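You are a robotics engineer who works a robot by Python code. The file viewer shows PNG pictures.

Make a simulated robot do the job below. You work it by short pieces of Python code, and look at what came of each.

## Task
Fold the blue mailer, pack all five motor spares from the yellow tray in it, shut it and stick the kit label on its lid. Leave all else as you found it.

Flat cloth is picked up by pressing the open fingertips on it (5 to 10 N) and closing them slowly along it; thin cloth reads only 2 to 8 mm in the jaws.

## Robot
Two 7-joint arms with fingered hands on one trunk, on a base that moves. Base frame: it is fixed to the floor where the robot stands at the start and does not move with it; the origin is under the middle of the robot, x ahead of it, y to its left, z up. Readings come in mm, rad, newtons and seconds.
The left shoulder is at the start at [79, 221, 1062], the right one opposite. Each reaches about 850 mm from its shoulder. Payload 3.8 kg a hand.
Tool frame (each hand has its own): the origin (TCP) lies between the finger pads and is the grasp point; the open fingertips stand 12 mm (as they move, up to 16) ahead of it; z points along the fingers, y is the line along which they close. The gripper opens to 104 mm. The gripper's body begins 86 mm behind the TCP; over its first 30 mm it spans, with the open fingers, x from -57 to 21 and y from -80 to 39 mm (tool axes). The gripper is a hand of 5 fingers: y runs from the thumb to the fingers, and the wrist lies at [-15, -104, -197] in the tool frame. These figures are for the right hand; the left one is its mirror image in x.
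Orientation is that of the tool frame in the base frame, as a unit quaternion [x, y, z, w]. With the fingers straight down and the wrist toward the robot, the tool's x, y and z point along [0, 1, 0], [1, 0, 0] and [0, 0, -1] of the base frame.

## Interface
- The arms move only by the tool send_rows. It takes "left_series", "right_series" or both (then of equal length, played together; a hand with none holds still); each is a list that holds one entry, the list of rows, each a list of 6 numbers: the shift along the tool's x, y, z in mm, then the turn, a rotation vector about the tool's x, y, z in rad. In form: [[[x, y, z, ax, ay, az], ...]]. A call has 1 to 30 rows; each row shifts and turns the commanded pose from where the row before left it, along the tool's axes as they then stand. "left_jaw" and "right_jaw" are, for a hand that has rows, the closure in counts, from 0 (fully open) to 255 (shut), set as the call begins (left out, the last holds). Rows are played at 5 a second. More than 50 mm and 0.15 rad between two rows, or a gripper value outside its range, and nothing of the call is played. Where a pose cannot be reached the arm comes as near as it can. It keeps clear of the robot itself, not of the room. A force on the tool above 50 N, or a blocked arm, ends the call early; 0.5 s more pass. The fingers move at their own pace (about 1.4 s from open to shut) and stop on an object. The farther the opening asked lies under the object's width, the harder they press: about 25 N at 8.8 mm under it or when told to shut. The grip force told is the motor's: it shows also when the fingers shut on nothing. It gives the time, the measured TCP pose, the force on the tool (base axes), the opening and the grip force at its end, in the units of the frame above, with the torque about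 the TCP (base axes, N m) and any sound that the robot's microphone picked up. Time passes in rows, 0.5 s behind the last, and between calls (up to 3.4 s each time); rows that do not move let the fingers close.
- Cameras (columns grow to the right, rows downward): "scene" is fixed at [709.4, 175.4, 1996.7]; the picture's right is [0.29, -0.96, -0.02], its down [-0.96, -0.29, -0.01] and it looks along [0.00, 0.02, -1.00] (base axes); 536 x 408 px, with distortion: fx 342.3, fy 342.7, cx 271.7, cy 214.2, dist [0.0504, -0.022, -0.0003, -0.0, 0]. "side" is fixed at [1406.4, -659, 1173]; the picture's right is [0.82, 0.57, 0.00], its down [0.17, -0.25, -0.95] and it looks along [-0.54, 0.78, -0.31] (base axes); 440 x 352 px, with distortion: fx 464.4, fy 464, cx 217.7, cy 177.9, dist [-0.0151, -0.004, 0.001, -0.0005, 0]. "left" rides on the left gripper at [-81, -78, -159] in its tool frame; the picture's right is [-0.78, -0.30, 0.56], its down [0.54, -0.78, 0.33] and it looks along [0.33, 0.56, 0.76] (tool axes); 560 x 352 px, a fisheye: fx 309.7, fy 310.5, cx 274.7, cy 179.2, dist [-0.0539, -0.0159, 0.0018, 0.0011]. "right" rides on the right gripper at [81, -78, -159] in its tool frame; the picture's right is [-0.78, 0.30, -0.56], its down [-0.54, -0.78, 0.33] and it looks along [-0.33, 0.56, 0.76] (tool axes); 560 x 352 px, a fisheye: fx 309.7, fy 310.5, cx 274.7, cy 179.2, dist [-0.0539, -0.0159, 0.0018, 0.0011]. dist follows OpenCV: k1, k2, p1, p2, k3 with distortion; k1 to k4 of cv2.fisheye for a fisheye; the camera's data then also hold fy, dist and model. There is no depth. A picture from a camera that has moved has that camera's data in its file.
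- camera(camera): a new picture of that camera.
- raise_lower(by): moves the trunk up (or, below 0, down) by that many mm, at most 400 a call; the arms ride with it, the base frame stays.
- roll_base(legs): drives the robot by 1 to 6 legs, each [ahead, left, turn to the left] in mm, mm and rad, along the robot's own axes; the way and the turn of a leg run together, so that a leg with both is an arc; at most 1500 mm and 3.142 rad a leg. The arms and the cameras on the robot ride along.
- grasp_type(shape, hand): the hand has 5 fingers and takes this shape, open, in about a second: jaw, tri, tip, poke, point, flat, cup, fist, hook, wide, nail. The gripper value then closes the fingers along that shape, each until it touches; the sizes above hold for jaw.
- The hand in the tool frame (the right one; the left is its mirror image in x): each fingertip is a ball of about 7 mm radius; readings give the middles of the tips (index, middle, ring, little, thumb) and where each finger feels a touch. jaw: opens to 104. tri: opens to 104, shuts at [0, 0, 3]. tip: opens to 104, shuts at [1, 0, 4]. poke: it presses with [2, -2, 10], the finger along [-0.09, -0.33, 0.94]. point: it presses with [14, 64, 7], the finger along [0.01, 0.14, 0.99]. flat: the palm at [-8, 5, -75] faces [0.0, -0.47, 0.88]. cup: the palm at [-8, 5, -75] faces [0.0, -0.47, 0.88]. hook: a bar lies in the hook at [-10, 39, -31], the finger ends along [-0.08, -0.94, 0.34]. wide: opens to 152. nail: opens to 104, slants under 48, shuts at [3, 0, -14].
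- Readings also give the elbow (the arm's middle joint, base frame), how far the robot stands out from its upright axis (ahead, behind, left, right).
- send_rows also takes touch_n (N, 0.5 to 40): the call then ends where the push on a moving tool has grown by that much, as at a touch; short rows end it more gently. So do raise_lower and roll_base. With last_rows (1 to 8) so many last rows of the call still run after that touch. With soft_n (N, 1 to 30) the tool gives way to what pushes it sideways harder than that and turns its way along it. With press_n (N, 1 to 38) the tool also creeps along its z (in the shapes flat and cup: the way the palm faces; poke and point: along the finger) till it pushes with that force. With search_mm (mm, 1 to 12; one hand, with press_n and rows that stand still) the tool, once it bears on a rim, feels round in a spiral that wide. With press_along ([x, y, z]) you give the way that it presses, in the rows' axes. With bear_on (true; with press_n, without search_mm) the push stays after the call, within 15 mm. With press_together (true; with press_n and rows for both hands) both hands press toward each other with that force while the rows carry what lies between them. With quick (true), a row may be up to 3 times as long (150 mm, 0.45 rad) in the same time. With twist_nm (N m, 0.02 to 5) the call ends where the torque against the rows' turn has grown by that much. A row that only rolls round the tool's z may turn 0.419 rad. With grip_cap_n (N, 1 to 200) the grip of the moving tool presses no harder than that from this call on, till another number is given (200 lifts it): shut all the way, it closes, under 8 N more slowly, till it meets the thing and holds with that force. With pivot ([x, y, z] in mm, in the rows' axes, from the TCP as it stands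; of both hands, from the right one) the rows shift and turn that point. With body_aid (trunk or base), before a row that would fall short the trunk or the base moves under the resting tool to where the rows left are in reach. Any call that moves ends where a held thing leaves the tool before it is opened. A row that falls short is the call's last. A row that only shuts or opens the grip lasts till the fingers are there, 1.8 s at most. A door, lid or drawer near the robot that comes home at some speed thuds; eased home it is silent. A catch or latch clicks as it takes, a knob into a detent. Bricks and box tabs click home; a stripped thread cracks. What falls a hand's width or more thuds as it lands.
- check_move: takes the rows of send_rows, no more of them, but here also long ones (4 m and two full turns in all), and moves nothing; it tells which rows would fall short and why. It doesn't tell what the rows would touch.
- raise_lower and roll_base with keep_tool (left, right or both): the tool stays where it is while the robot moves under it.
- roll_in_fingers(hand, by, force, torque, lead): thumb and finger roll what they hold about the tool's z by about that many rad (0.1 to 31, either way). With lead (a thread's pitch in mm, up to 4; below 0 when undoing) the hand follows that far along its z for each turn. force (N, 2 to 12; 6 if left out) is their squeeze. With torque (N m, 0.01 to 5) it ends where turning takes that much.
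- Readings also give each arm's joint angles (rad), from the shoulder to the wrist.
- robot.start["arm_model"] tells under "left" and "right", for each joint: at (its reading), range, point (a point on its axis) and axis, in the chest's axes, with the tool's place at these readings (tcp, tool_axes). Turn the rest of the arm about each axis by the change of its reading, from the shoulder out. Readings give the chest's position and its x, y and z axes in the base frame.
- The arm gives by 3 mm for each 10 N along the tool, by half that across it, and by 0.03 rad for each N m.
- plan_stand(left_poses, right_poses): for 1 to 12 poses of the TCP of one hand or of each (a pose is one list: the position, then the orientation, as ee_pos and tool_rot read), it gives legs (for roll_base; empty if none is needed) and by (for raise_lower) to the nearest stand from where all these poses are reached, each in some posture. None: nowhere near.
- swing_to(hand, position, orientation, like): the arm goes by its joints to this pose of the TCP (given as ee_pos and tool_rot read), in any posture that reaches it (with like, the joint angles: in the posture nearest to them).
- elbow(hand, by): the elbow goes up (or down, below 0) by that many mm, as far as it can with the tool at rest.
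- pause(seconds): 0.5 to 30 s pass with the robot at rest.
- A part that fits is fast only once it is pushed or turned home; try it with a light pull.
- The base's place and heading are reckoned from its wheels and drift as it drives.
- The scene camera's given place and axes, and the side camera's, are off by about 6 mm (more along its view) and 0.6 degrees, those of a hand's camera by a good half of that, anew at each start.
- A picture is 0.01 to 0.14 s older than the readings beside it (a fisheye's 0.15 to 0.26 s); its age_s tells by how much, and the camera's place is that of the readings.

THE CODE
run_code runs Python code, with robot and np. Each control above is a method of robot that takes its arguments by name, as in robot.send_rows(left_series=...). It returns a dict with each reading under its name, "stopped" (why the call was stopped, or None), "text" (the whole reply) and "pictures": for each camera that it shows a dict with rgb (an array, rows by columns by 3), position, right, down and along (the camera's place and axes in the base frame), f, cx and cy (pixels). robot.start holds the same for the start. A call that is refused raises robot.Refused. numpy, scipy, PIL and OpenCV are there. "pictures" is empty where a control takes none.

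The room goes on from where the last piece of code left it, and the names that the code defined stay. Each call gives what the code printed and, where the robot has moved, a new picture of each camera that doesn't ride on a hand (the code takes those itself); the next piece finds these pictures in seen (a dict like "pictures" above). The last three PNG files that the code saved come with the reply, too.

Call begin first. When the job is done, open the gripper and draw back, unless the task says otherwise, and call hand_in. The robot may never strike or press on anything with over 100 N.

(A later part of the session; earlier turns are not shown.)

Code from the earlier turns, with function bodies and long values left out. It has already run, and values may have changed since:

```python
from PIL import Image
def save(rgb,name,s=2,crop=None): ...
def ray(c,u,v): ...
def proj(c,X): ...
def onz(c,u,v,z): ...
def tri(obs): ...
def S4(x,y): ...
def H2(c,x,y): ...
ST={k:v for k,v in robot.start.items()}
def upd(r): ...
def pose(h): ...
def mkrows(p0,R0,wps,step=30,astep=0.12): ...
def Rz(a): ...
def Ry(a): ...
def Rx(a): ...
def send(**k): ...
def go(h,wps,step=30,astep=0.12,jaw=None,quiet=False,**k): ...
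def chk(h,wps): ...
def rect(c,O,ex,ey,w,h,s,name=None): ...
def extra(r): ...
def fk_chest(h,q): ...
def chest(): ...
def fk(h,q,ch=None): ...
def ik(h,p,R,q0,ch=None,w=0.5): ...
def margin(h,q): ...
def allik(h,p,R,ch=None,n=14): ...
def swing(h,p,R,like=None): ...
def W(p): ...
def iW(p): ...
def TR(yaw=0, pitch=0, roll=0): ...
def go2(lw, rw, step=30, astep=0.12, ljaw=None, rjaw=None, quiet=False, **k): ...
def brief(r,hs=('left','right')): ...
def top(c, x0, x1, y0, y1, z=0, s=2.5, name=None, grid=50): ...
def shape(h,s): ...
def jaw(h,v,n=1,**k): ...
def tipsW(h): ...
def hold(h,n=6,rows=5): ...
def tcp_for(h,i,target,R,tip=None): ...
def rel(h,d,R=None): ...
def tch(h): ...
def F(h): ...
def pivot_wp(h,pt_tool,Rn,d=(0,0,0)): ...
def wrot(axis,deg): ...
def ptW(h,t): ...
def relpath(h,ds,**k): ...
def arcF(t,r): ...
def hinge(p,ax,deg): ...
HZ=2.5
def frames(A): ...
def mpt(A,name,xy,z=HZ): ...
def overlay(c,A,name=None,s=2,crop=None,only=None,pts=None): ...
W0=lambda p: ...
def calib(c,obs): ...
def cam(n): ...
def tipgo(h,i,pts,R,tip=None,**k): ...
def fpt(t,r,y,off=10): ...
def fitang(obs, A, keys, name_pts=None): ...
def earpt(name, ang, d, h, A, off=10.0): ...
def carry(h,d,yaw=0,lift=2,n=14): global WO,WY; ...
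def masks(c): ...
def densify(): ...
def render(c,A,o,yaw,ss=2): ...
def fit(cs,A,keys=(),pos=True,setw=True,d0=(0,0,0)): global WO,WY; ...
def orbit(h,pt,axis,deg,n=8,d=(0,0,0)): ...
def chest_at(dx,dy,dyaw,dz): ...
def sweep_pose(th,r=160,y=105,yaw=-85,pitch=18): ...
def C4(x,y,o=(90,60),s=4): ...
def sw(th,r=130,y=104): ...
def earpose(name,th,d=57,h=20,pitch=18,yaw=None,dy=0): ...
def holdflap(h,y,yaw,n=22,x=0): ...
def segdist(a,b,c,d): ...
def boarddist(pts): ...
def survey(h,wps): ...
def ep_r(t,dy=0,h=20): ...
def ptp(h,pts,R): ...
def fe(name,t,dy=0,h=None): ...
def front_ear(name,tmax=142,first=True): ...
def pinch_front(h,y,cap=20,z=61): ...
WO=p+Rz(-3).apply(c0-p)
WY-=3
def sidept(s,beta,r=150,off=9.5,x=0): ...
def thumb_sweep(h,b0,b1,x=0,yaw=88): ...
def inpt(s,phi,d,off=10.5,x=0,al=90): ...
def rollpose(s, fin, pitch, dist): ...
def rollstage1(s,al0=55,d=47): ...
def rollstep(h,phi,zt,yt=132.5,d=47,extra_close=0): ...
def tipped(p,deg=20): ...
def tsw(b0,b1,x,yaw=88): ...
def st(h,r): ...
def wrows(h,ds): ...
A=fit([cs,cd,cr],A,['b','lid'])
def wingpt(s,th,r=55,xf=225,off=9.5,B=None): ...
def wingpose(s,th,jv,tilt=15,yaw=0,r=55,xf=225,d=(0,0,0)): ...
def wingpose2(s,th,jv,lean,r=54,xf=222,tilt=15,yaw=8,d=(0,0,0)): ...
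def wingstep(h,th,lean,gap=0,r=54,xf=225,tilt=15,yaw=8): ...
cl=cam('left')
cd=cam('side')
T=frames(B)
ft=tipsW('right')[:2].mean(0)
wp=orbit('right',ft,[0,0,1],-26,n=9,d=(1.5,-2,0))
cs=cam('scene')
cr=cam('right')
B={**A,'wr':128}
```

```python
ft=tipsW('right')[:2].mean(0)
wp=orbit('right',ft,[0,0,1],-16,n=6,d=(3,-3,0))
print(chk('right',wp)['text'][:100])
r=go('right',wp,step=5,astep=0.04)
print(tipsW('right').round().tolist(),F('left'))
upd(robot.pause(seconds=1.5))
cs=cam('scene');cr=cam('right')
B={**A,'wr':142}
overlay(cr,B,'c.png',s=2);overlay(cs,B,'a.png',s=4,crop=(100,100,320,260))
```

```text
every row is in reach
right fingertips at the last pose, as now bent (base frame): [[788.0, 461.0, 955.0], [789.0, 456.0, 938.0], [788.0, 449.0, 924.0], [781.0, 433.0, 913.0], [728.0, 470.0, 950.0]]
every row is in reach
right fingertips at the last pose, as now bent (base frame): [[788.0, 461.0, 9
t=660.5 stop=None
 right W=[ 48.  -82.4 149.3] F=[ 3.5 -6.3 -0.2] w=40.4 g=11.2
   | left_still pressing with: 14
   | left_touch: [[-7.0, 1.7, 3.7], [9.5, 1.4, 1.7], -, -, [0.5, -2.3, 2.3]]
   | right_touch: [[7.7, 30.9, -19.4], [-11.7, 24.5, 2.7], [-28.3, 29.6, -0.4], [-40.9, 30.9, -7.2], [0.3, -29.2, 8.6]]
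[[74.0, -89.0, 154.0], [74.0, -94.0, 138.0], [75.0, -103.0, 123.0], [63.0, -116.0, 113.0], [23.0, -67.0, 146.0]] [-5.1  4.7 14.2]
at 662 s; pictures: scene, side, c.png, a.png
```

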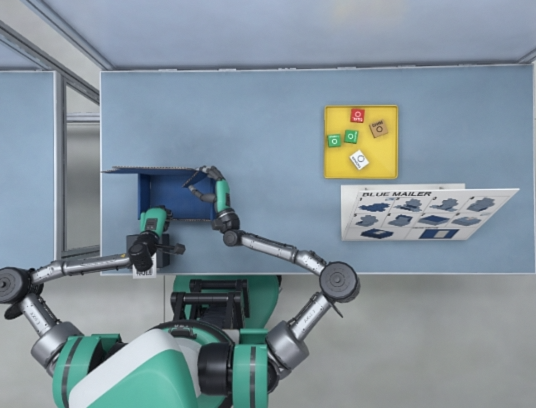

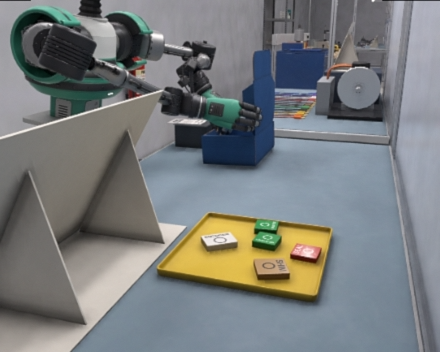

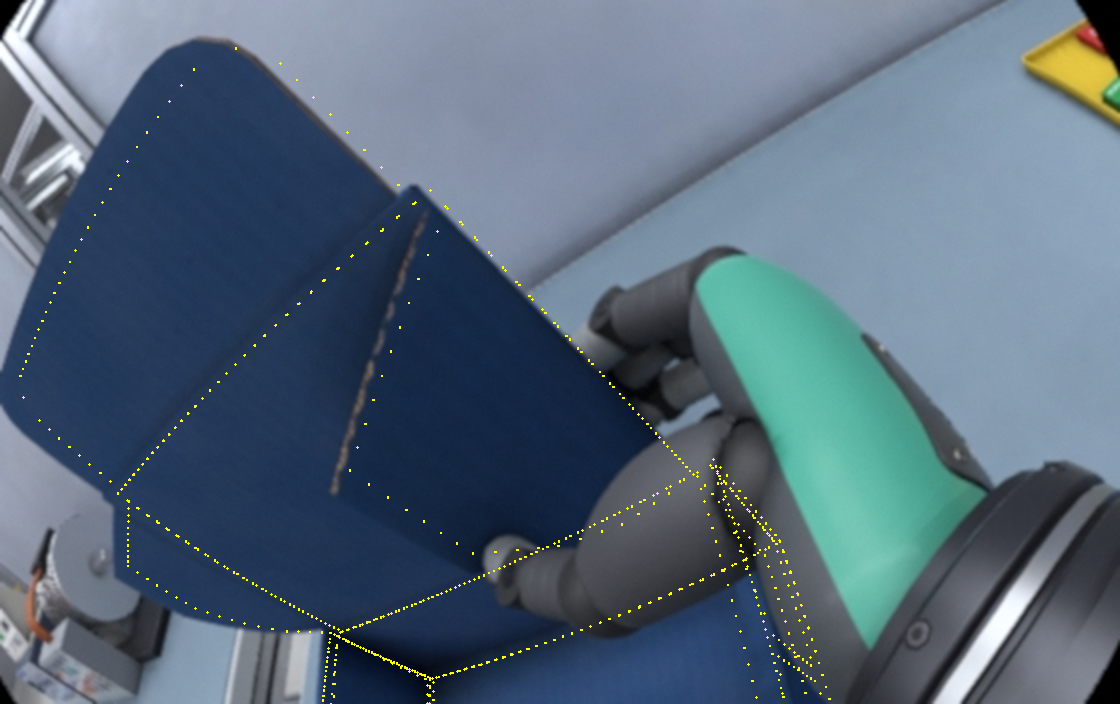

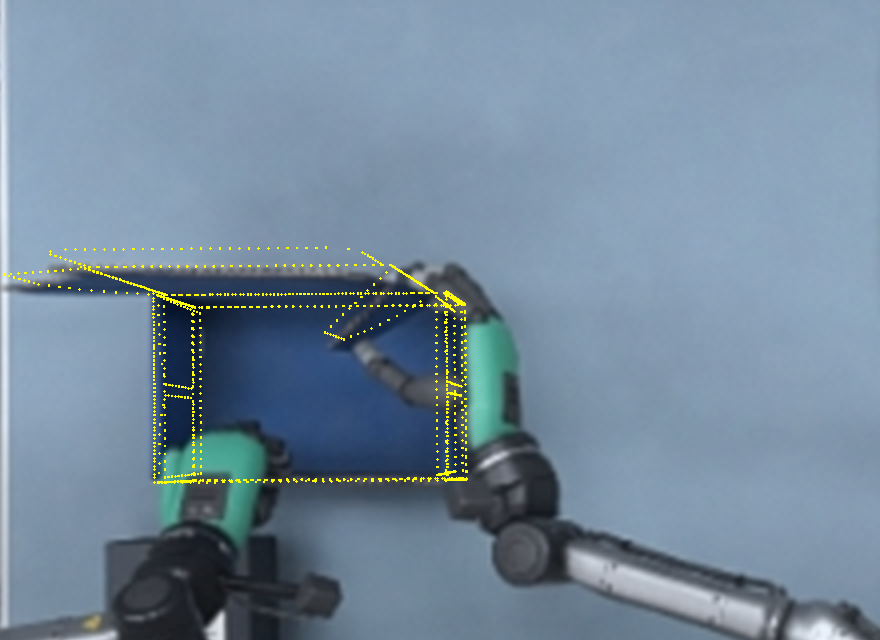

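```python
def thumbto(h,pt,jv,yaw,tilt=15,**k):
    s=1 if h=='left' else -1
    dist=118.5-0.407*jv;R=TR(-s*yaw,0,-s*(90-tilt))
    r=go(h,[(W(pt)-R.apply([0,-dist/2,2.3]),R)],step=6,astep=0.05,jaw=jv,quiet=True,**k)
    print(tipsW(h)[[0,4]].round().tolist(),F(h),ST[h+'_grasp_force'],r['stopped']);return r
for pt,jv,yw in[((19,-77,147),130,-21),((15,-92,147),90,-13),((15,-108,147),50,-5),((16,-135,147),20,0),((16,-185,150),20,4)]:
    r=thumbto('right',pt,jv,yw)
cs=cam('scene');cr=cam('right');cd=cam('side');cl=cam('left')
B=fit([cs,cd,cl,cr],{**A,'b':88,'lid':3,'wr':100},['b','lid','wr'])
overlay(cr,B,'c.png',s=2);overlay(cs,B,'a.png',s=4,crop=(100,100,320,260))
```

```text
[[80.0, -93.0, 152.0], [18.0, -72.0, 145.0]] [ 0.7 -0.8 -0.4] 0.1 None
[[96.0, -106.0, 152.0], [11.0, -88.0, 148.0]] [0.3 0.4 1.3] 0.1 None
[[113.0, -114.0, 153.0], [15.0, -108.0, 148.0]] [-0.4 -0.5  0.6] 0.0 None
[[123.0, -132.0, 151.0], [14.0, -136.0, 146.0]] [-1.3 -0.1 -0.8] 0.0 None
[[126.0, -176.0, 157.0], [17.0, -186.0, 152.0]] [-0.6  0.9  0.2] 0.0 None
fit [ 0.   2.7 -0.5] {'b': np.float64(87.9), 'lid': np.float64(3.3), 'wr': np.float64(104.2)} 8952
at 669 s; pictures: scene, side, c.png, a.png
```

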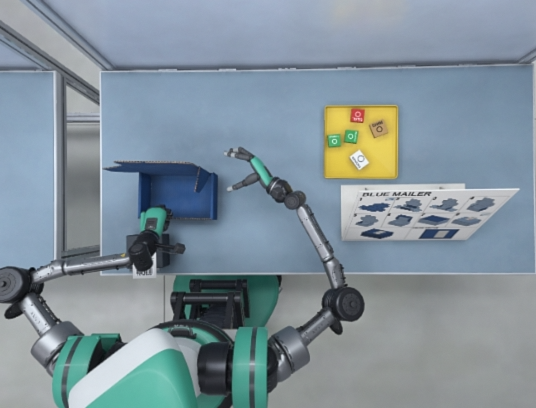

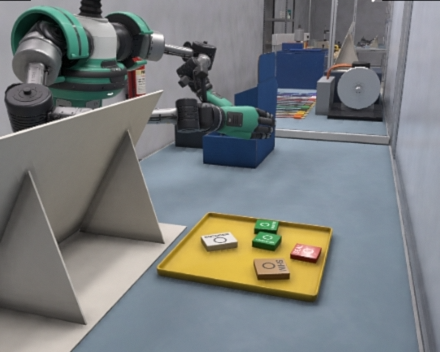

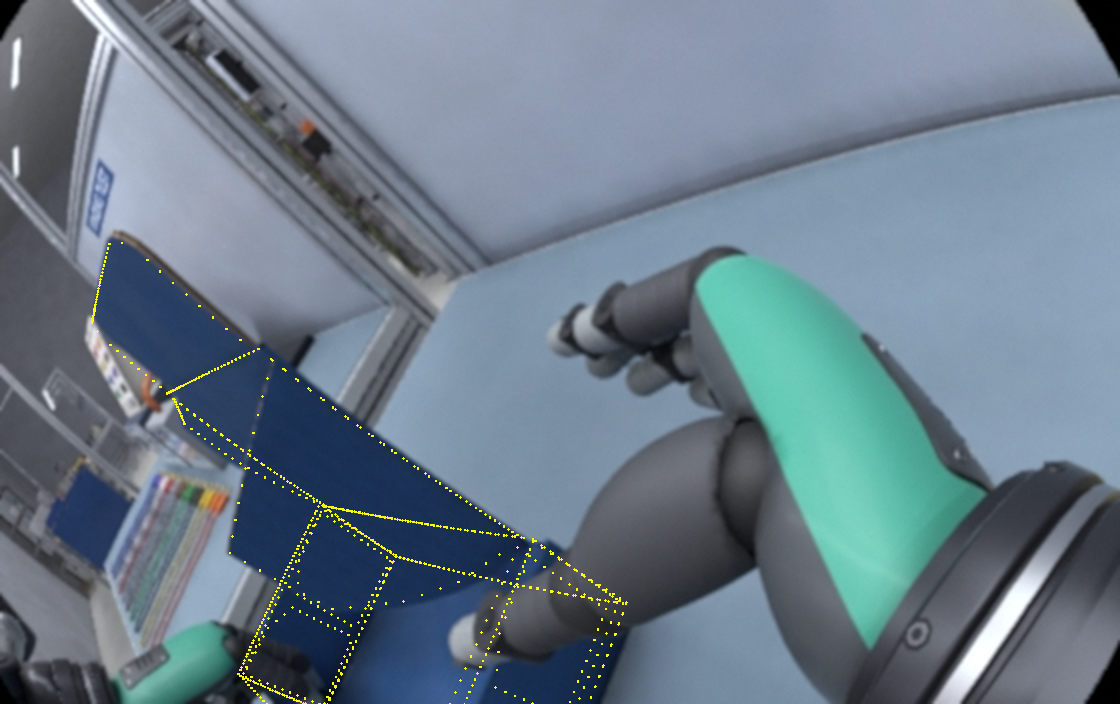

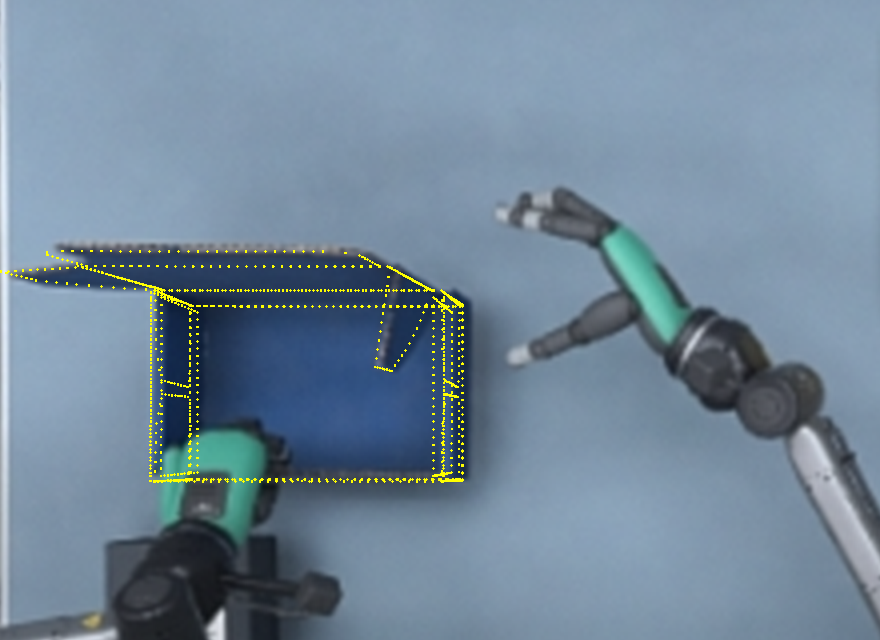

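```python
A=dict(B)
def tuckpose(th,lean,pitch,r=52,y=-30,yaw=0):
    b=float(np.clip(90+lean,85,90));Bq={**A,'b':b,'lid':90+lean-b,'tk':th}
    R=TR(yaw,pitch);return W(mpt(Bq,'tk',(307+r,y)))-R.apply([0,0,3]),R
print('left');survey('left',[(W([-60,70,160]),TR(-45)),(W([-30,115,150]),TR(-90)),(W([-30,115,58]),TR(-90)),(W([-30,-10,58]),TR(-90))])
wo=WO.copy()
for dy in(0,-125):
    WO=wo+Rz(WY).apply([0,dy,0]);print('right',dy)
    survey('right',[(W([0,-250,300]),TR(0,30,30)),(tuckpose(0,0,10)[0]+[0,0,40],TR(0,10)),tuckpose(0,0,10),tuckpose(40,-5,45),tuckpose(80,-12,65),tuckpose(105,-15,75)])
WO=wo
```

```text
left
0.0 [ 1.54  1.21 -1.28  2.23  1.44 -1.07  0.25] el [-323.  413.  314.] wr [-123.  155.  357.] cam [-172.   68.  319.] board 730 1020
0.0 [ 1.41  1.06 -1.13  1.76  1.96 -1.36 -0.93] el [-290.  392.  290.] wr [-15. 219. 347.] cam [-111.  193.  309.] board 782 988
0.0 [ 1.27  1.06 -1.21  1.74  1.89 -1.2  -1.04] el [-296.  390.  264.] wr [-15. 219. 255.] cam [-111.  193.  217.] board 778 985
0.0 [ 1.33  0.78 -1.28  1.75  1.72 -1.12 -0.75] el [-239.  336.  249.] wr [-15.  94. 255.] cam [-111.   68.  217.] board 653 918
right 0
0.0 [ 0.97  1.54 -0.59  2.38  0.99 -0.63  1.22] el [-407. -585.  330.] wr [-172. -362.  389.] cam [-157. -259.  415.] board 288 388
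0.0 [ 1.82  0.22 -1.17  1.53  0.85 -1.7   1.11] el [-157. -329.  368.] wr [-62. -45. 505.] cam [-29.  51. 471.] board 297 297
0.0 [ 1.75  0.25 -1.21  1.59  0.8  -1.67  1.16] el [-156. -338.  347.] wr [-62. -45. 465.] cam [-29.  51. 431.] board 283 283
0.0 [ 1.68  0.38 -1.49  1.99  0.12 -1.63  1.5 ] el [-163. -373.  319.] wr [-149.  -45.  343.] cam [-103.   51.  335.] board 251 251
0.0 [ 1.63  0.37 -1.75  1.98 -0.37 -1.68  1.71] el [-164. -369.  297.] wr [-160.  -45.  239.] cam [-114.   51.  247.] board 248 248
0.0 [ 1.59  0.32 -1.88  1.88 -0.6  -1.72  1.83] el [-164. -358.  281.] wr [-151.  -45.  179.] cam [-107.   51.  195.] board 252 252
right -125
0.0 [ 1.03  1.91 -0.79  2.18  2.05 -0.27  0.21] el [-489. -451.  396.] wr [-172. -362.  389.] cam [-157. -259.  415.] board 224 492
0.0 [-0.68  2.52  1.21  1.77  1.4  -1.19  1.2 ] el [-249. -316.  490.] wr [-62. -45. 505.] cam [-29.  51. 471.] board 354 355
0.0 [-0.73  2.5   1.17  1.83  1.32 -1.15  1.28] el [-243. -320.  479.] wr [-62. -45. 465.] cam [-29.  51. 431.] board 339 343
0.0 [-0.83  2.41  1.04  2.25  0.34 -1.33  1.89] el [-241. -344.  446.] wr [-149.  -45.  343.] cam [-103.   51.  335.] board 312 315
0.0 [-1.    2.51  0.86  2.24 -0.22 -1.62  2.13] el [-209. -321.  412.] wr [-160.  -45.  239.] cam [-114.   51.  247.] board 279 279
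15.5 [-1.1   2.52  0.79  2.18 -0.48 -1.71  2.18] el [-201. -321.  386.] wr [-153.  -60.  191.] cam [-107.   51.  195.] board 261 261
at 669 s; pictures: none, as the robot has not moved
```

```python
relpath('right',[[-20,-60,40]],step=25,quiet=True)
r=relpath('left',[[0,0,3]],step=3,quiet=True)
r=jaw('left',165,4)
r=relpath('left',[[0,0,85]],step=20)
shape('left','jaw');jaw('left',160,3)
wp=[(W([-60,70,160]),TR(-45)),(W([-30,115,150]),TR(-90))]
print(chk('left',wp+[(W([-30,115,55]),TR(-90))])['text'][:100])
r=go('left',wp,step=25,astep=0.12)
cs=cam('scene');cr=cam('right');cd=cam('side');cl=cam('left')
A=fit([cs,cd,cl,cr],A,['b','lid','wr'])
overlay(cl,A,'c.png',s=2);overlay(cs,A,'a.png',s=4,crop=(100,100,320,260))
```

```text
t=674.7 stop=None
 left W=[-71.3  30.9 136.3] F=[ 0.6 -0.4  0. ] w=38.9 g=0.0
every row is in reach
left fingertips at the last pose, as now bent (base frame): [[628.0, 599.0, 852.0], [644.0, 603.0, 852.0], [660.0, 607.0, 856.0], [675.0, 609.0, 868.0], [619.0, 652.0, 853.0]]
every row is in reach
left fingertips at the last pose, as now bent (base frame): [[628.0, 599.0, 85
t=680.9 stop=None
 left W=[-29.7 113.7 149.3] F=[0.3 0.3 0.7] w=39.4 g=0.1
fit [3.4 0.1 0.2] {'b': np.float64(87.9), 'lid': np.float64(4.6), 'wr': np.float64(107.0)} 8807
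at 681 s; pictures: scene, side, c.png, a.png
```

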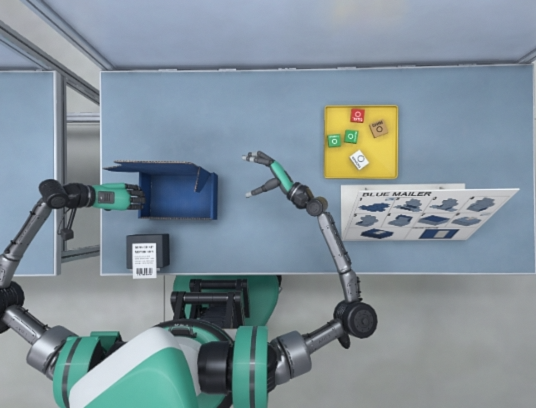

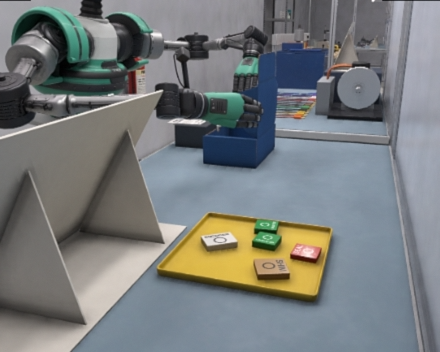

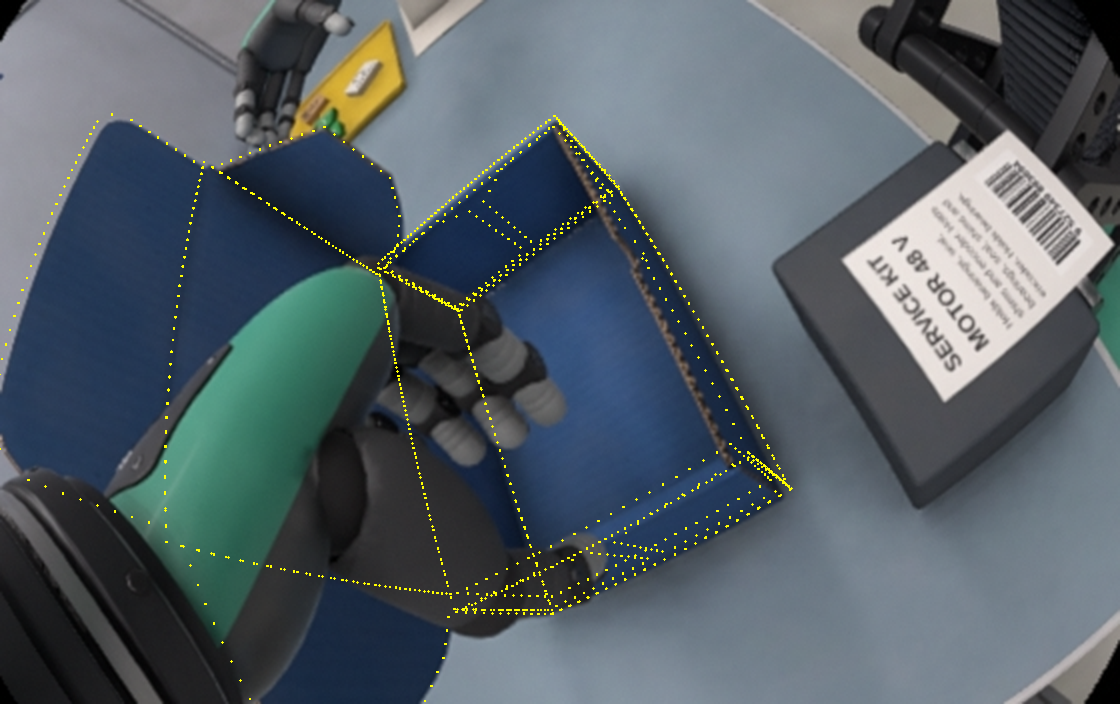

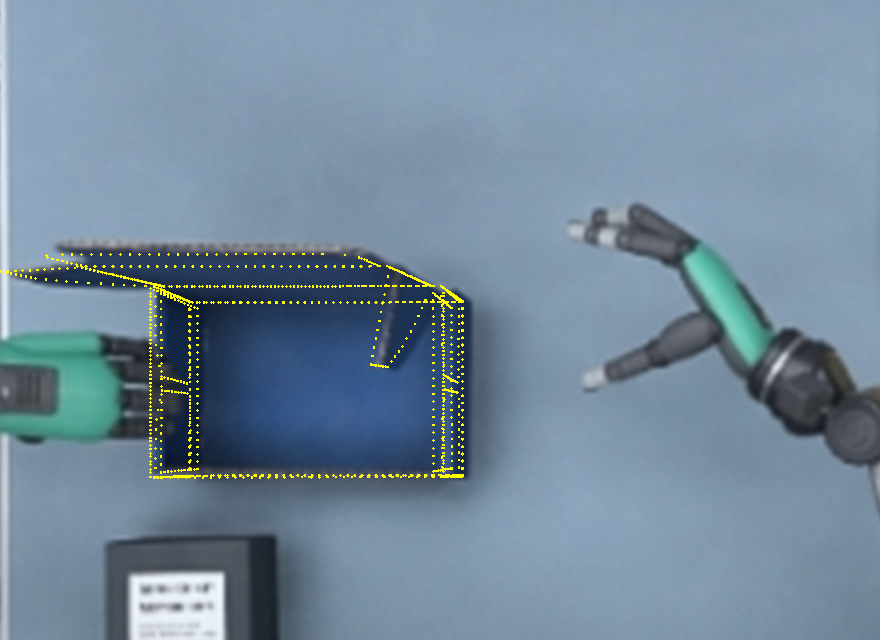

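```python
wp=[(W([40,-290,300]),TR(10,10,45)),(W([20,-290,350]),TR(0,10,10))]
print(chk('right',wp)['text'][:60]);survey('right',wp)
r=go('right',wp,step=25,astep=0.1)
r=go('left',[(W([-18,116,120]),TR(-90)),(W([-18,116,52]),TR(-90))],step=10,touch_n=4)
r=jaw('left',255,5,grip_cap_n=20);brief(r,('left',))
r=carry('left',[0,-120,0],0.6,lift=2,n=10)
r=hold('left',10,6)
cs=cam('scene');cr=cam('right');cd=cam('side');cl=cam('left')
A=fit([cs,cd,cl,cr],A,['b','lid','wr'])
print(WO,WY)
overlay(cr,A,'c.png',s=2);overlay(cs,A,'a.png',s=4,crop=(120,100,340,260))
```

```text
every row is in reach
right fingertips at the last pose, as now bent (base frame): [[840.0, 274.0, 1157.0], [847.0, 258.0, 1155.0], [852.0, 242.0, 1156.0], [854.0, 223.0, 1170.0], [739.0, 237.0, 1139.0]]
every row is in reach
right fingertips at the last pose, as 
0.0 [ 1.15  1.27 -0.65  1.81  1.94 -0.94  0.42] el [-345. -566.  290.] wr [ -57. -460.  409.] cam [ -55. -363.  454.] board 178 310
0.0 [ 1.59  1.09 -0.8   2.    1.26 -1.52  0.85] el [-290. -541.  327.] wr [-116. -339.  521.] cam [ -86. -238.  505.] board 273 280
t=684.5 stop=None
 right W=[  18.2 -289.8  350. ] F=[-0.1  0.8 -0.7] w=96.3 g=0.0
t=689.0 stop=None
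 left W=[-19.1 115.3  52.7] F=[-0.5  0.6 -0.7] w=39.4 g=0.0
t=691.8 stop=None
 left W=[-19.2 115.1  52.8] F=[-0.3 -0.7  0.4] w=4.5 g=20.0
   | left_mean force: [-0.12, -0.19, 0.16]
   | left_touch: [[-6.5, 5.4, 4.3], [10.0, 4.1, 3.6], [27.4, 3.0, -0.6], [42.2, 2.0, -12.1], [-1.6, -5.1, 2.8]]
   | right_mean force: [-0.17, 0.11, -0.18]
t=694.5 stop=None
 left W=[-20.2  -3.3  52.4] F=[-0.   0.5 -0.4] w=4.6 g=19.6
   | left_touch: [[-4.8, 5.4, 3.6], [10.6, 4.2, 3.5], [27.2, 2.9, -1.1], -, [-0.4, -3.8, 2.3]]
t=695.9 stop=None
 left W=[-18.7 115.5  52.3] F=[-1.5  1.6  8.5] w=4.6 g=19.9
   | left_mean force: [-1.28, 1.38, 8.45]
   | left_still pressing with: 10
   | left_touch: [[-5.3, 5.7, 4.3], [10.7, 4.3, 2.5], [27.0, 1.8, -1.0], -, [0.1, -5.0, 3.2]]
   | right_mean force: [0.04, 0.2, 0.01]
fit [15.2  1.4  6.5] {'b': np.float64(91.4), 'lid': np.float64(0.1), 'wr': np.float64(97.9)} 7763
[739.67 416.97 801.  ] 23.63057350347383
at 696 s; pictures: scene, side, c.png, a.png
```

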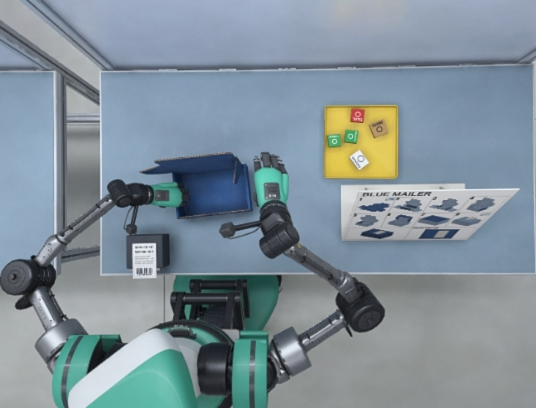

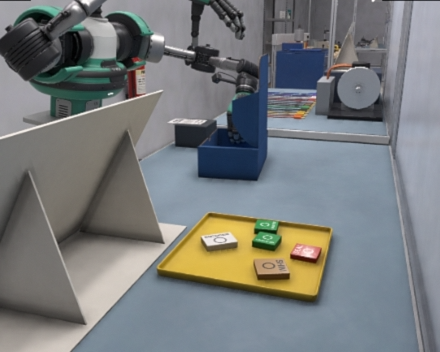

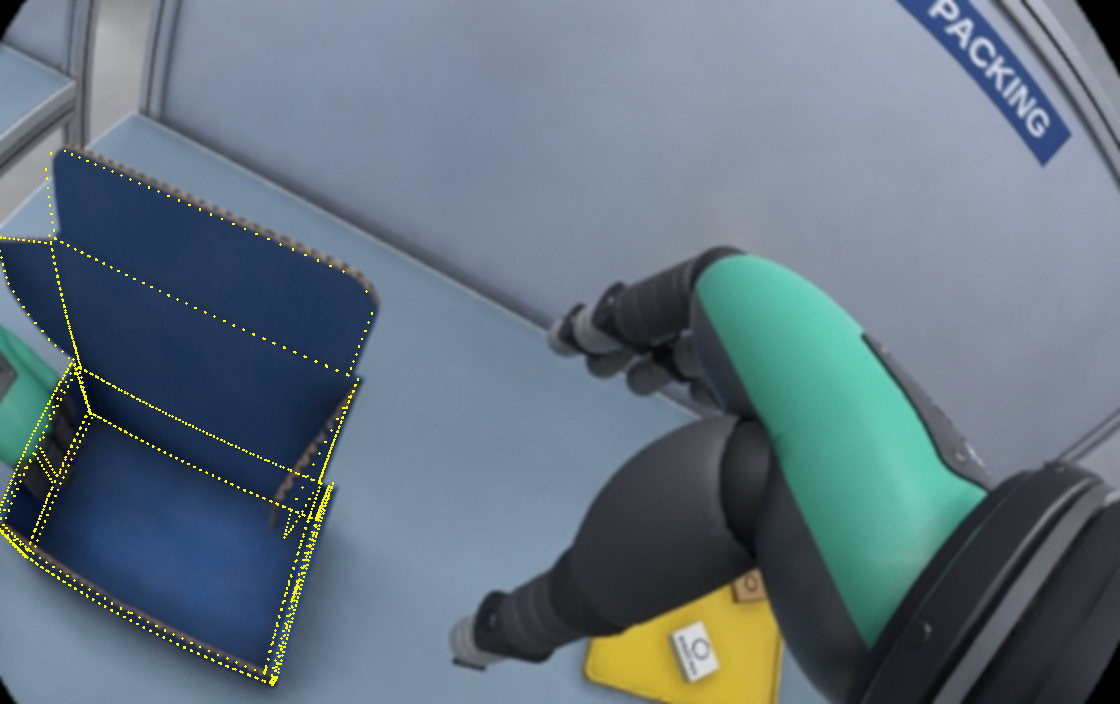

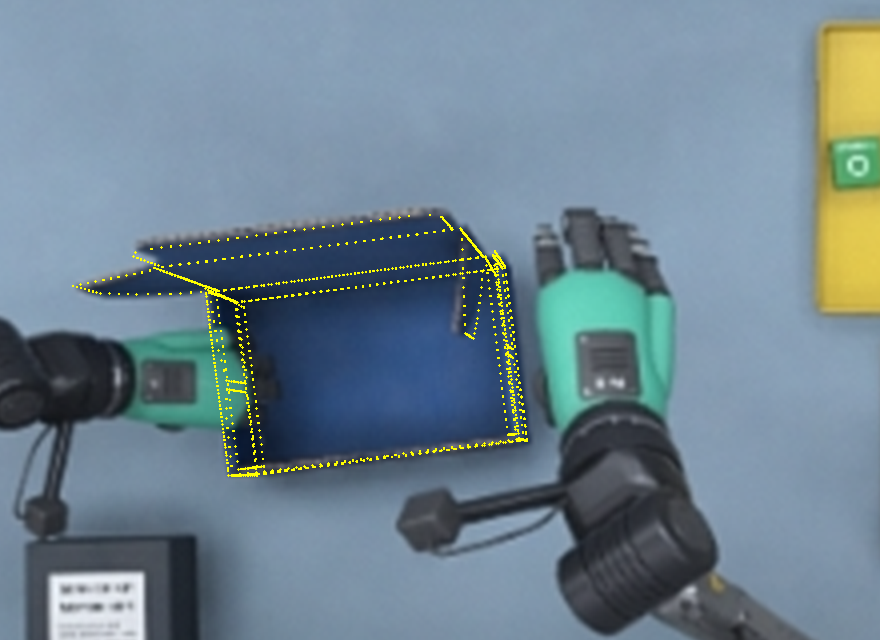

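```python
r=relpath('left',[[0,0,3]],step=3,quiet=True)
r=carry('left',[-20,0,0],-6.5,lift=1,n=5)
r=hold('left',10,6)
shape('right','tri');jaw('right',130,3,grip_cap_n=12)
A['wr']=104
cs=cam('scene');cr=cam('right');cd=cam('side');cl=cam('left')
A=fit([cs,cd,cl,cr],A,['b','lid'])
print(WO,WY)
lean0=A['b']+A['lid']-90
p0,Rt=tuckpose(0,lean0,8,y=-15)
seq=[(p0+[0,0,70],Rt),(p0,Rt),tuckpose(20,-2,32,y=-15),tuckpose(40,-5,50,y=-15),tuckpose(80,-12,68,y=-15),tuckpose(105,-15,75,y=-15)]
print(chk('right',seq)['text'][:600])
r=go('right',seq[:1],step=25)
print(ST['right_joint angles'])
cr=cam('right');overlay(cr,A,'c.png',s=2,pts=[iW(p0)])
```

```text
t=697.9 stop=None
 left W=[-25.1 119.1  52.4] F=[ 1.9 -0.3  4.1] w=4.6 g=20.4
   | left_touch: [[-5.3, 6.1, 4.3], [9.9, 3.6, 3.1], -, -, [1.6, -5.1, 2.0]]
t=699.3 stop=None
 left W=[-18.7 117.5  52. ] F=[ 1.   1.1 10.5] w=4.6 g=20.0
   | left_mean force: [1.34, 0.7, 8.8]
   | left_still pressing with: 10
   | left_touch: [[-5.0, 5.5, 4.2], [10.3, 3.0, 2.3], -, -, [1.1, -5.3, 3.5]]
   | right_mean force: [0.08, 0.1, -0.23]
fit [12.5  2.7  4.1] {'b': np.float64(93.6), 'lid': np.float64(-2.4)} 7731
[732.49 415.17 801.  ] 21.23315338383713
every row is in reach
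right fingertips at the last pose, as now bent (base frame): [[809.0, 437.0, 1060.0], [815.0, 421.0, 1060.0], [758.0, 382.0, 1037.0], [755.0, 369.0, 1038.0], [795.0, 423.0, 997.0]]
every row is in reach
right fingertips at the last pose, as now bent (base frame): [[809.0, 437.0, 1060.0], [815.0, 421.0, 1060.0], [758.0, 382.0, 1037.0], [755.0, 369.0, 1038.0], [795.0, 423.0, 997.0]]
t=704.8 stop=None
 right W=[ 69.7 -15.3 358.3] F=[ 0.2 -0.7  0.1] w=50.7 g=0.0
   | left_still pressing with: 10
   | left_touch: [[-6.7, 4.3, 4.2], [12.0, 4.0, 3.9], [27.0, 5.2, -0.7], [42.8, 4.7, -11.5], [2.4, -5.1, 3.1]]
[1.831, 0.478, -1.073, 1.613, 1.007, -1.667, 0.888]
at 705 s; pictures: scene, side, c.png
```

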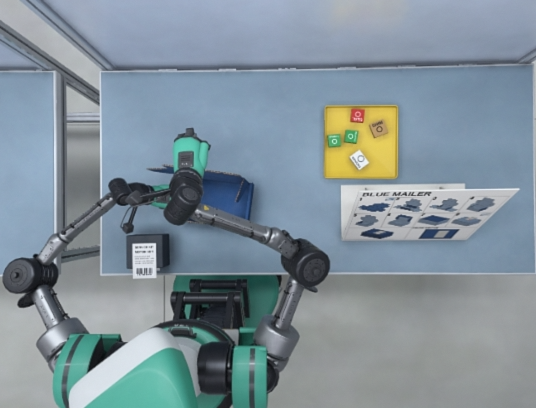

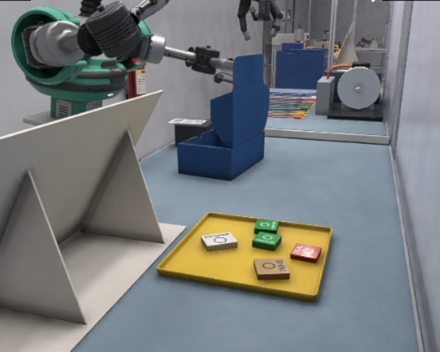

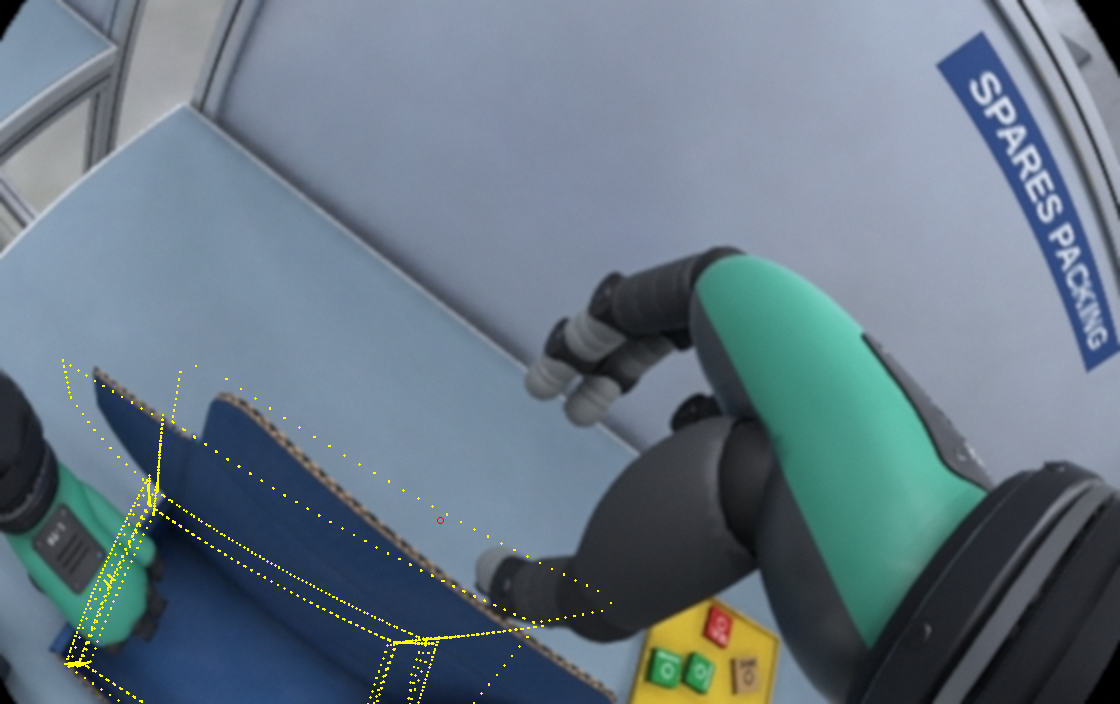

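```python
cs2=cam('scene');cd2=cam('side');cl2=cam('left')
i1=overlay(cs,A,None,s=3,crop=(90,100,330,280));i2=overlay(cs2,A,None,s=3,crop=(90,100,330,280))
I=Image.new('RGB',(i1.width*2,i1.height));I.paste(i1,(0,0));I.paste(i2,(i1.width,0));I.save('a.png')
i1=overlay(cl,None,None,s=1.3);i2=overlay(cl2,None,None,s=1.3)
I=Image.new('RGB',(i1.width*2,i1.height));I.paste(i1,(0,0));I.paste(i2,(i1.width,0));I.save('b.png')
i1=overlay(cd,None,None,s=3,crop=(120,0,340,200));i2=overlay(cd2,None,None,s=3,crop=(120,0,340,200))
I=Image.new('RGB',(i1.width*2,i1.height));I.paste(i1,(0,0));I.paste(i2,(i1.width,0));I.save('c.png')
print(r['text']);print(cl['position'],cl2['position'])
```

```text
clock: 704.8
left_ee_pos: [667.4, 514.9, 852.2]
left_tool_rot: [0.996, 0.089, 0.004, -0.001]
left_wrist_force: [-2.6, 0.4, 9.6]
left_still pressing with: 10
left_torque: [0.07, -0.05, -0.12]
left_width: 4.2
left_grasp_force: 20.3
left_shape: jaw
left_fingertips: [[-7.0, 7.6, 4.4], [12.4, 8.6, 3.8], [26.8, 9.9, -0.5], [43.0, 8.5, -12.8], [2.0, -9.4, 3.4]]
left_touch: [[-6.7, 4.3, 4.2], [12.0, 4.0, 3.9], [27.0, 5.2, -0.7], [42.8, 4.7, -11.5], [2.4, -5.1, 3.1]]
left_joint angles: [1.405, 0.77, -1.375, 1.679, 1.826, -1.124, -0.913]
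left_elbow: [373.9, 778.6, 1059.4]
right_ee_pos: [803.0, 426.2, 1159.3]
right_tool_rot: [0.564, 0.823, 0.057, 0.039]
right_wrist_force: [0.4, -0.6, 0.1]
right_torque: [0.02, 0.01, 0.0]
right_width: 50.7
right_grasp_force: 0.0
right_shape: tri
right_fingertips: [[7.8, 33.4, 3.8], [-9.2, 31.9, 4.5], [-24.4, -7.3, -54.8], [-35.8, -8.3, -61.8], [0.5, -32.8, 2.7]]
right_joint angles: [1.831, 0.478, -1.073, 1.613, 1.007, -1.667, 0.888]
right_elbow: [636.9, 88.9, 1166.9]
right joints allow a turn about the tool's z of: [1.745, -2.094]
trunk travel left (down, up): [-211.0, 246.0]
robot x, y, heading: [229.0, 311.8, 0.291]
stands out: [647.0, 368.0, 475.0, 409.0]
chest position: [242.4, 318.1, 1134.2]
chest axes: [[0.9449, 0.2852, -0.1605], [-0.289, 0.9573, 0.0], [0.1537, 0.0464, 0.987]]
[ 573.4  576.5 1010.1] [ 573.2  576.9 1009.6]
at 705 s; pictures: a.png, b.png, c.png
```

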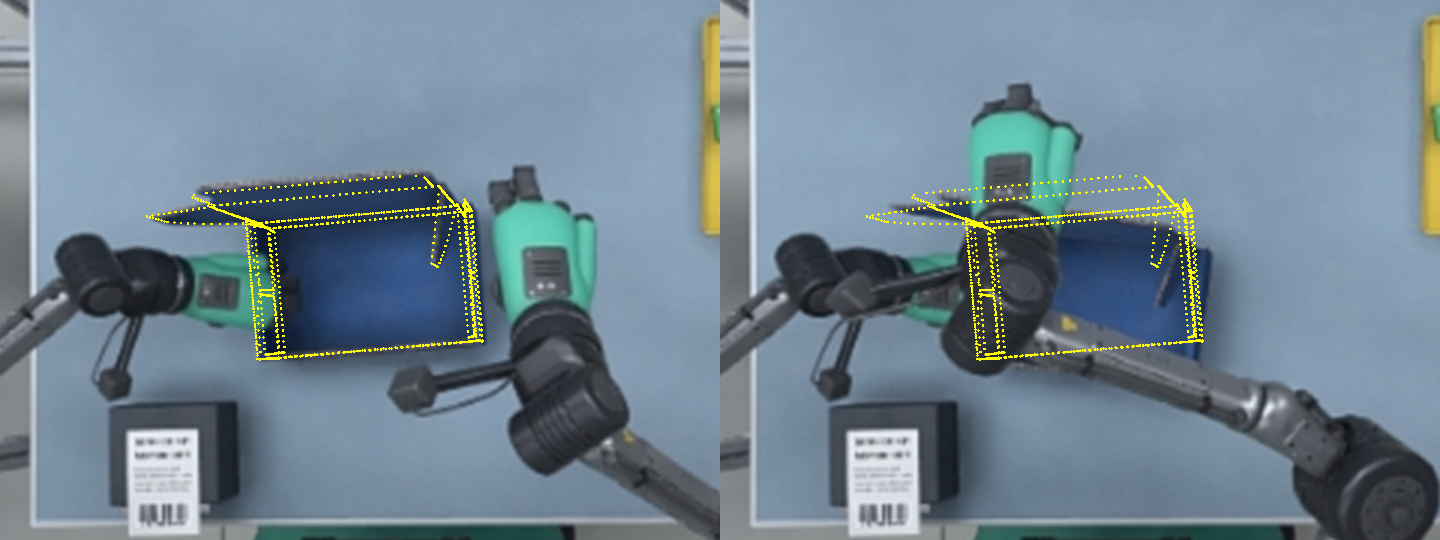

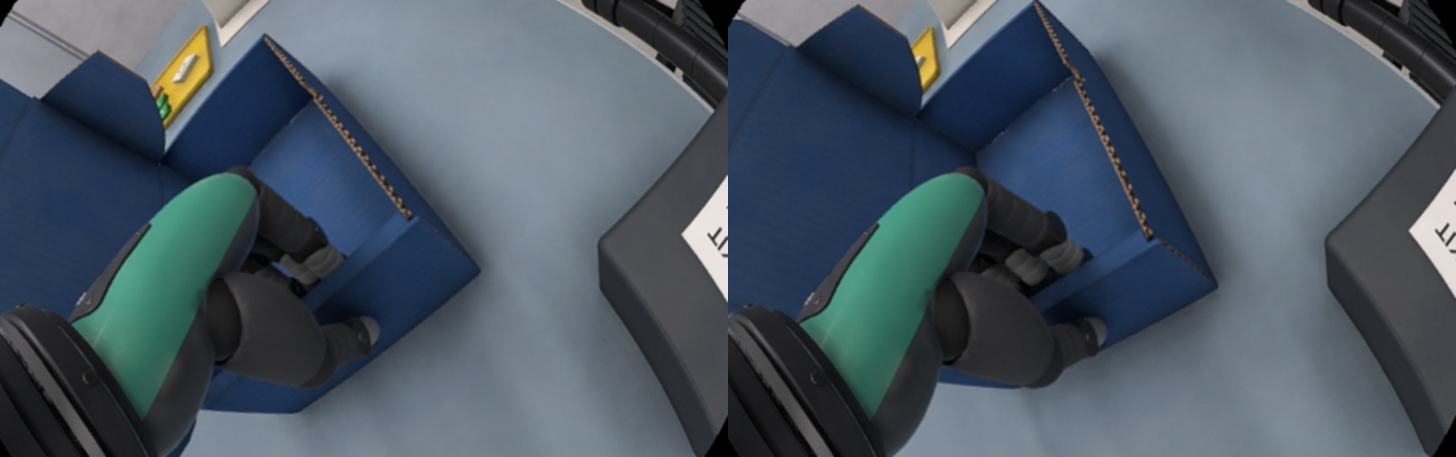

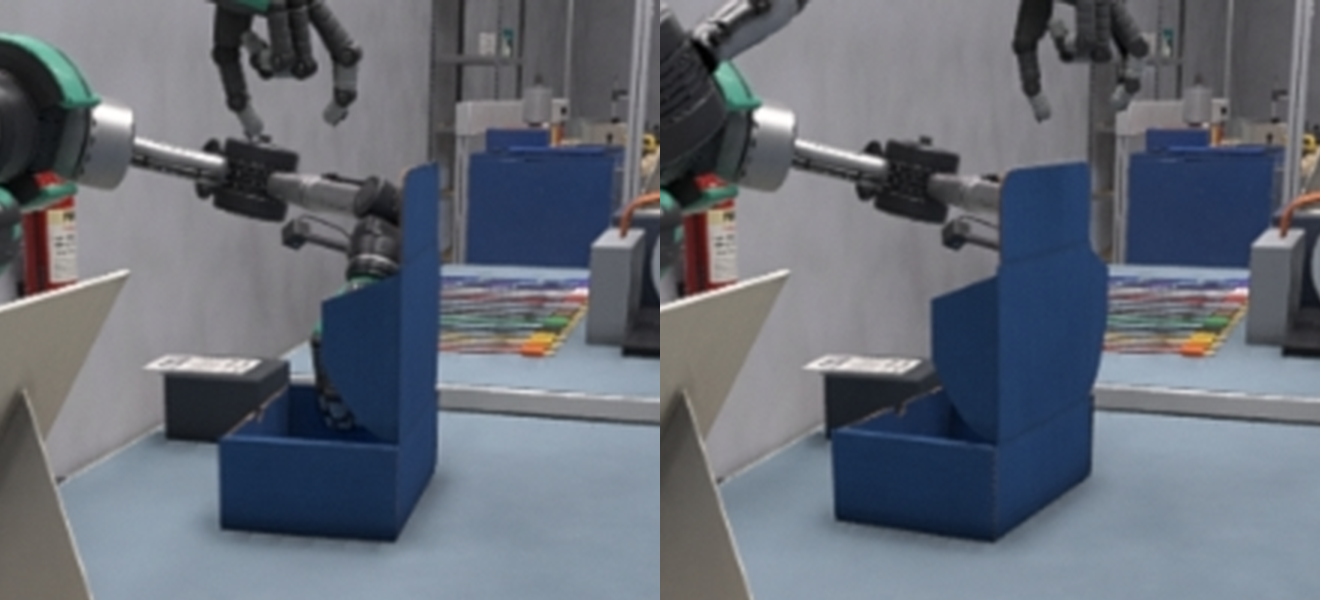

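```python
cr=cam('right');A.update(b=88,lid=3)
A=fit([cs2,cd2,cl2,cr],A,['b','lid'],d0=(-28,-3,-12))
print(WO,WY)
upd(robot.pause(seconds=3))
cs=cam('scene');cr=cam('right');cd=cam('side');cl=cam('left')
A=fit([cs,cd,cl,cr],A,['b','lid'])
print(WO,WY,tipsW('left').round().tolist())
overlay(cr,A,'c.png',s=2);overlay(cl,A,'b.png',s=2)
```

```text
fit [-27.    0.6 -10.8] {'b': np.float64(88.8), 'lid': np.float64(3.4)} 10173
[707.06 405.98 801.  ] 10.419523099386685
fit [ 0.  -0.6  0.2] {'b': np.float64(89.1), 'lid': np.float64(3.2)} 10203
[707.21 405.36 801.  ] 10.653086735955709 [[-25.0, 107.0, 47.0], [-7.0, 106.0, 48.0], [8.0, 105.0, 52.0], [24.0, 106.0, 64.0], [-17.0, 125.0, 48.0]]
at 708 s; pictures: scene, side, c.png, b.png
```

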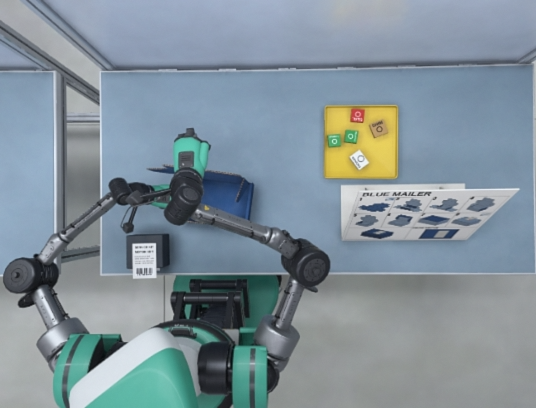

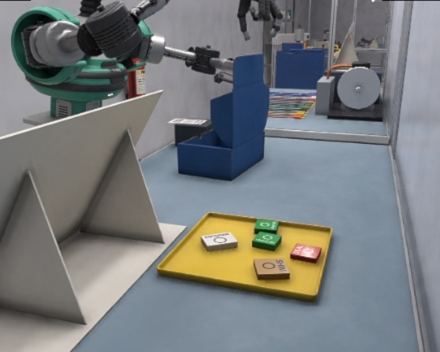

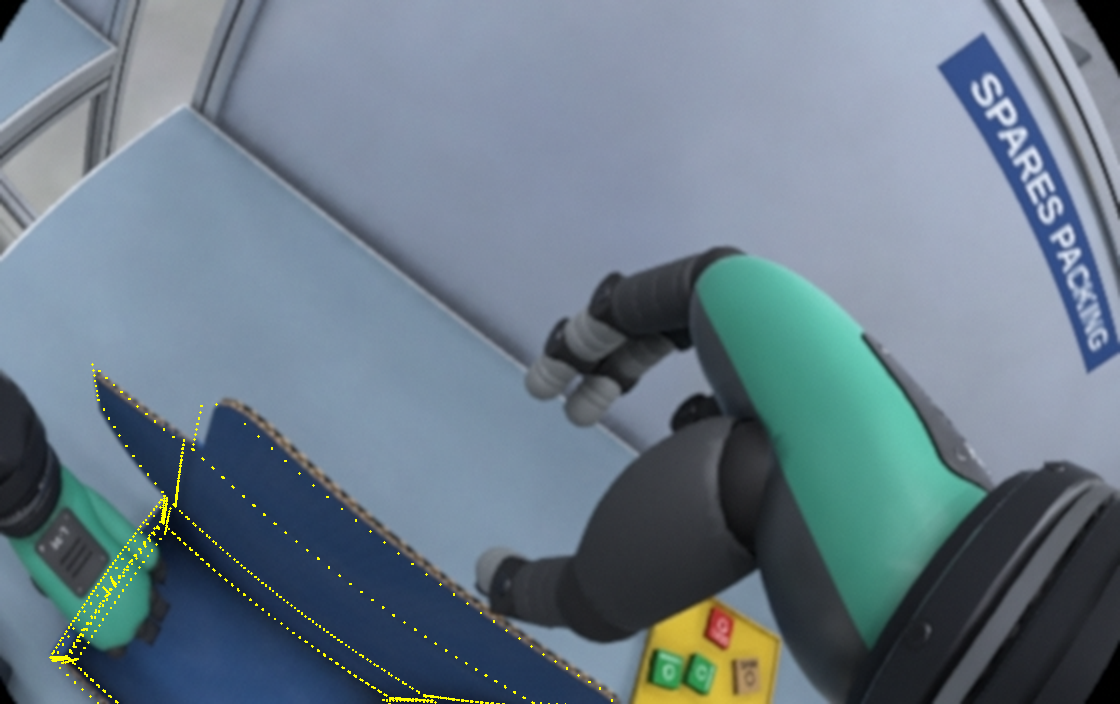

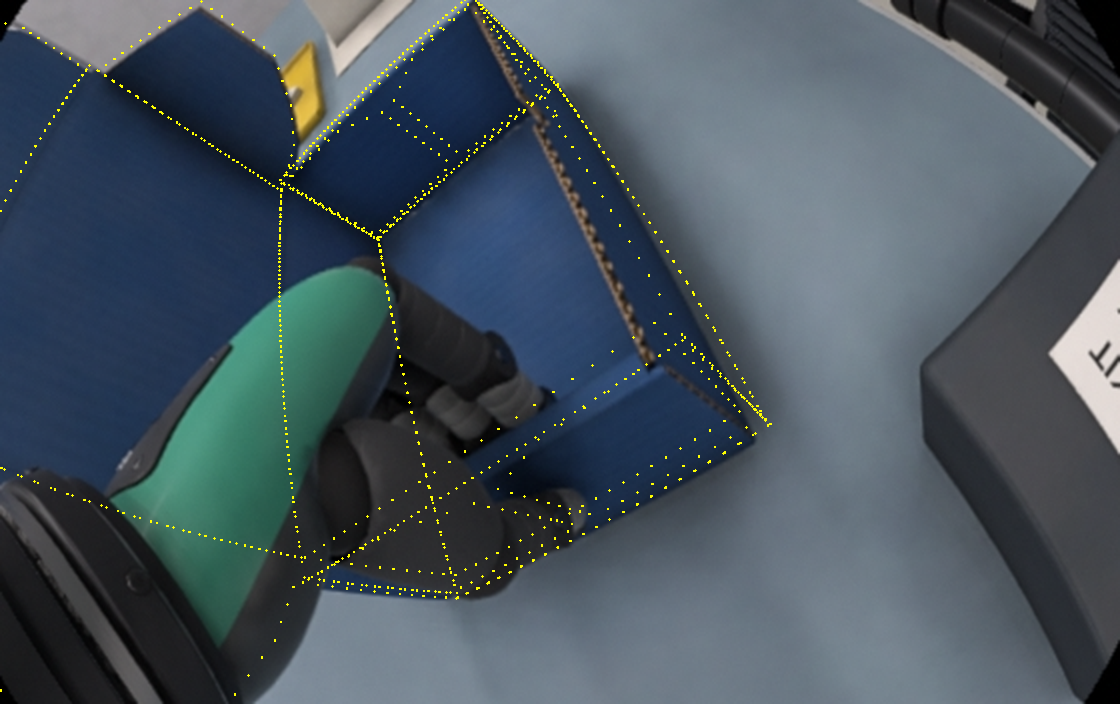

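```python
lean0=A['b']+A['lid']-90-1
p0,Rt=tuckpose(0,lean0,8,y=-15)
seq=[(p0+[0,0,50],Rt),(p0,Rt),tuckpose(20,-2,32,y=-15),tuckpose(40,-5,50,y=-15),tuckpose(80,-12,68,y=-15),tuckpose(105,-15,75,y=-15)]
print(chk('right',seq)['text'][:60])
r=go('right',seq[:1],step=15)
r=go('right',seq[1:2],step=10,touch_n=2)
cr=cam('right');overlay(cr,A,'b.png',s=2)
r=jaw('right',255,6,grip_cap_n=12);brief(r,('right',))
cr=cam('right');overlay(cr,A,'c.png',s=2)
```

```text
every row is in reach
right fingertips at the last pose, as now bent (base frame): [[788.0, 413.0, 1061.0], [791.0, 397.0, 1060.0], [728.0, 368.0, 1038.0], [723.0, 356.0, 1039.0], [772.0, 402.0, 998.0]]
every row is in reach
right fingertips at the last pose, as 
t=708.8 stop=None
 right W=[ 73.1 -13.5 338.6] F=[ 0.6  0.3 -0.1] w=50.7 g=0.2
   | left_still pressing with: 10
   | left_touch: [[-6.6, 3.9, 4.1], [10.2, 4.4, 4.7], [27.2, 4.7, -0.8], [43.4, 5.4, -12.1], [0.2, -5.5, 2.8]]
t=711.4 stop=None
 right W=[ 68.7 -16.3 288.8] F=[0.1 1.4 0.2] w=50.7 g=0.0
   | left_still pressing with: 10
   | left_touch: [[-6.7, 3.4, 3.8], [11.6, 3.8, 3.9], [27.4, 4.5, -2.6], [43.5, 4.5, -12.1], [-1.1, -6.0, 2.9]]
t=715.2 stop=None
 right W=[ 69.  -16.5 289. ] F=[-0.1  1.6  0.5] w=0.0 g=12.4
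   | left_mean force: [0.17, -0.31, 9.93]
   | left_still pressing with: 10
   | left_touch: [[-5.9, 3.9, 3.7], [11.9, 4.0, 4.3], [28.3, 2.6, -1.4], [42.0, 2.5, -12.3], [-0.5, -6.1, 3.5]]
   | right_mean force: [-0.02, 0.31, 0.14]
   | right_touch: [[8.8, -0.1, 3.8], [-9.8, 0.2, 3.4], -, -, [0.7, -2.4, 3.3]]
at 715 s; pictures: scene, side, b.png, c.png
```

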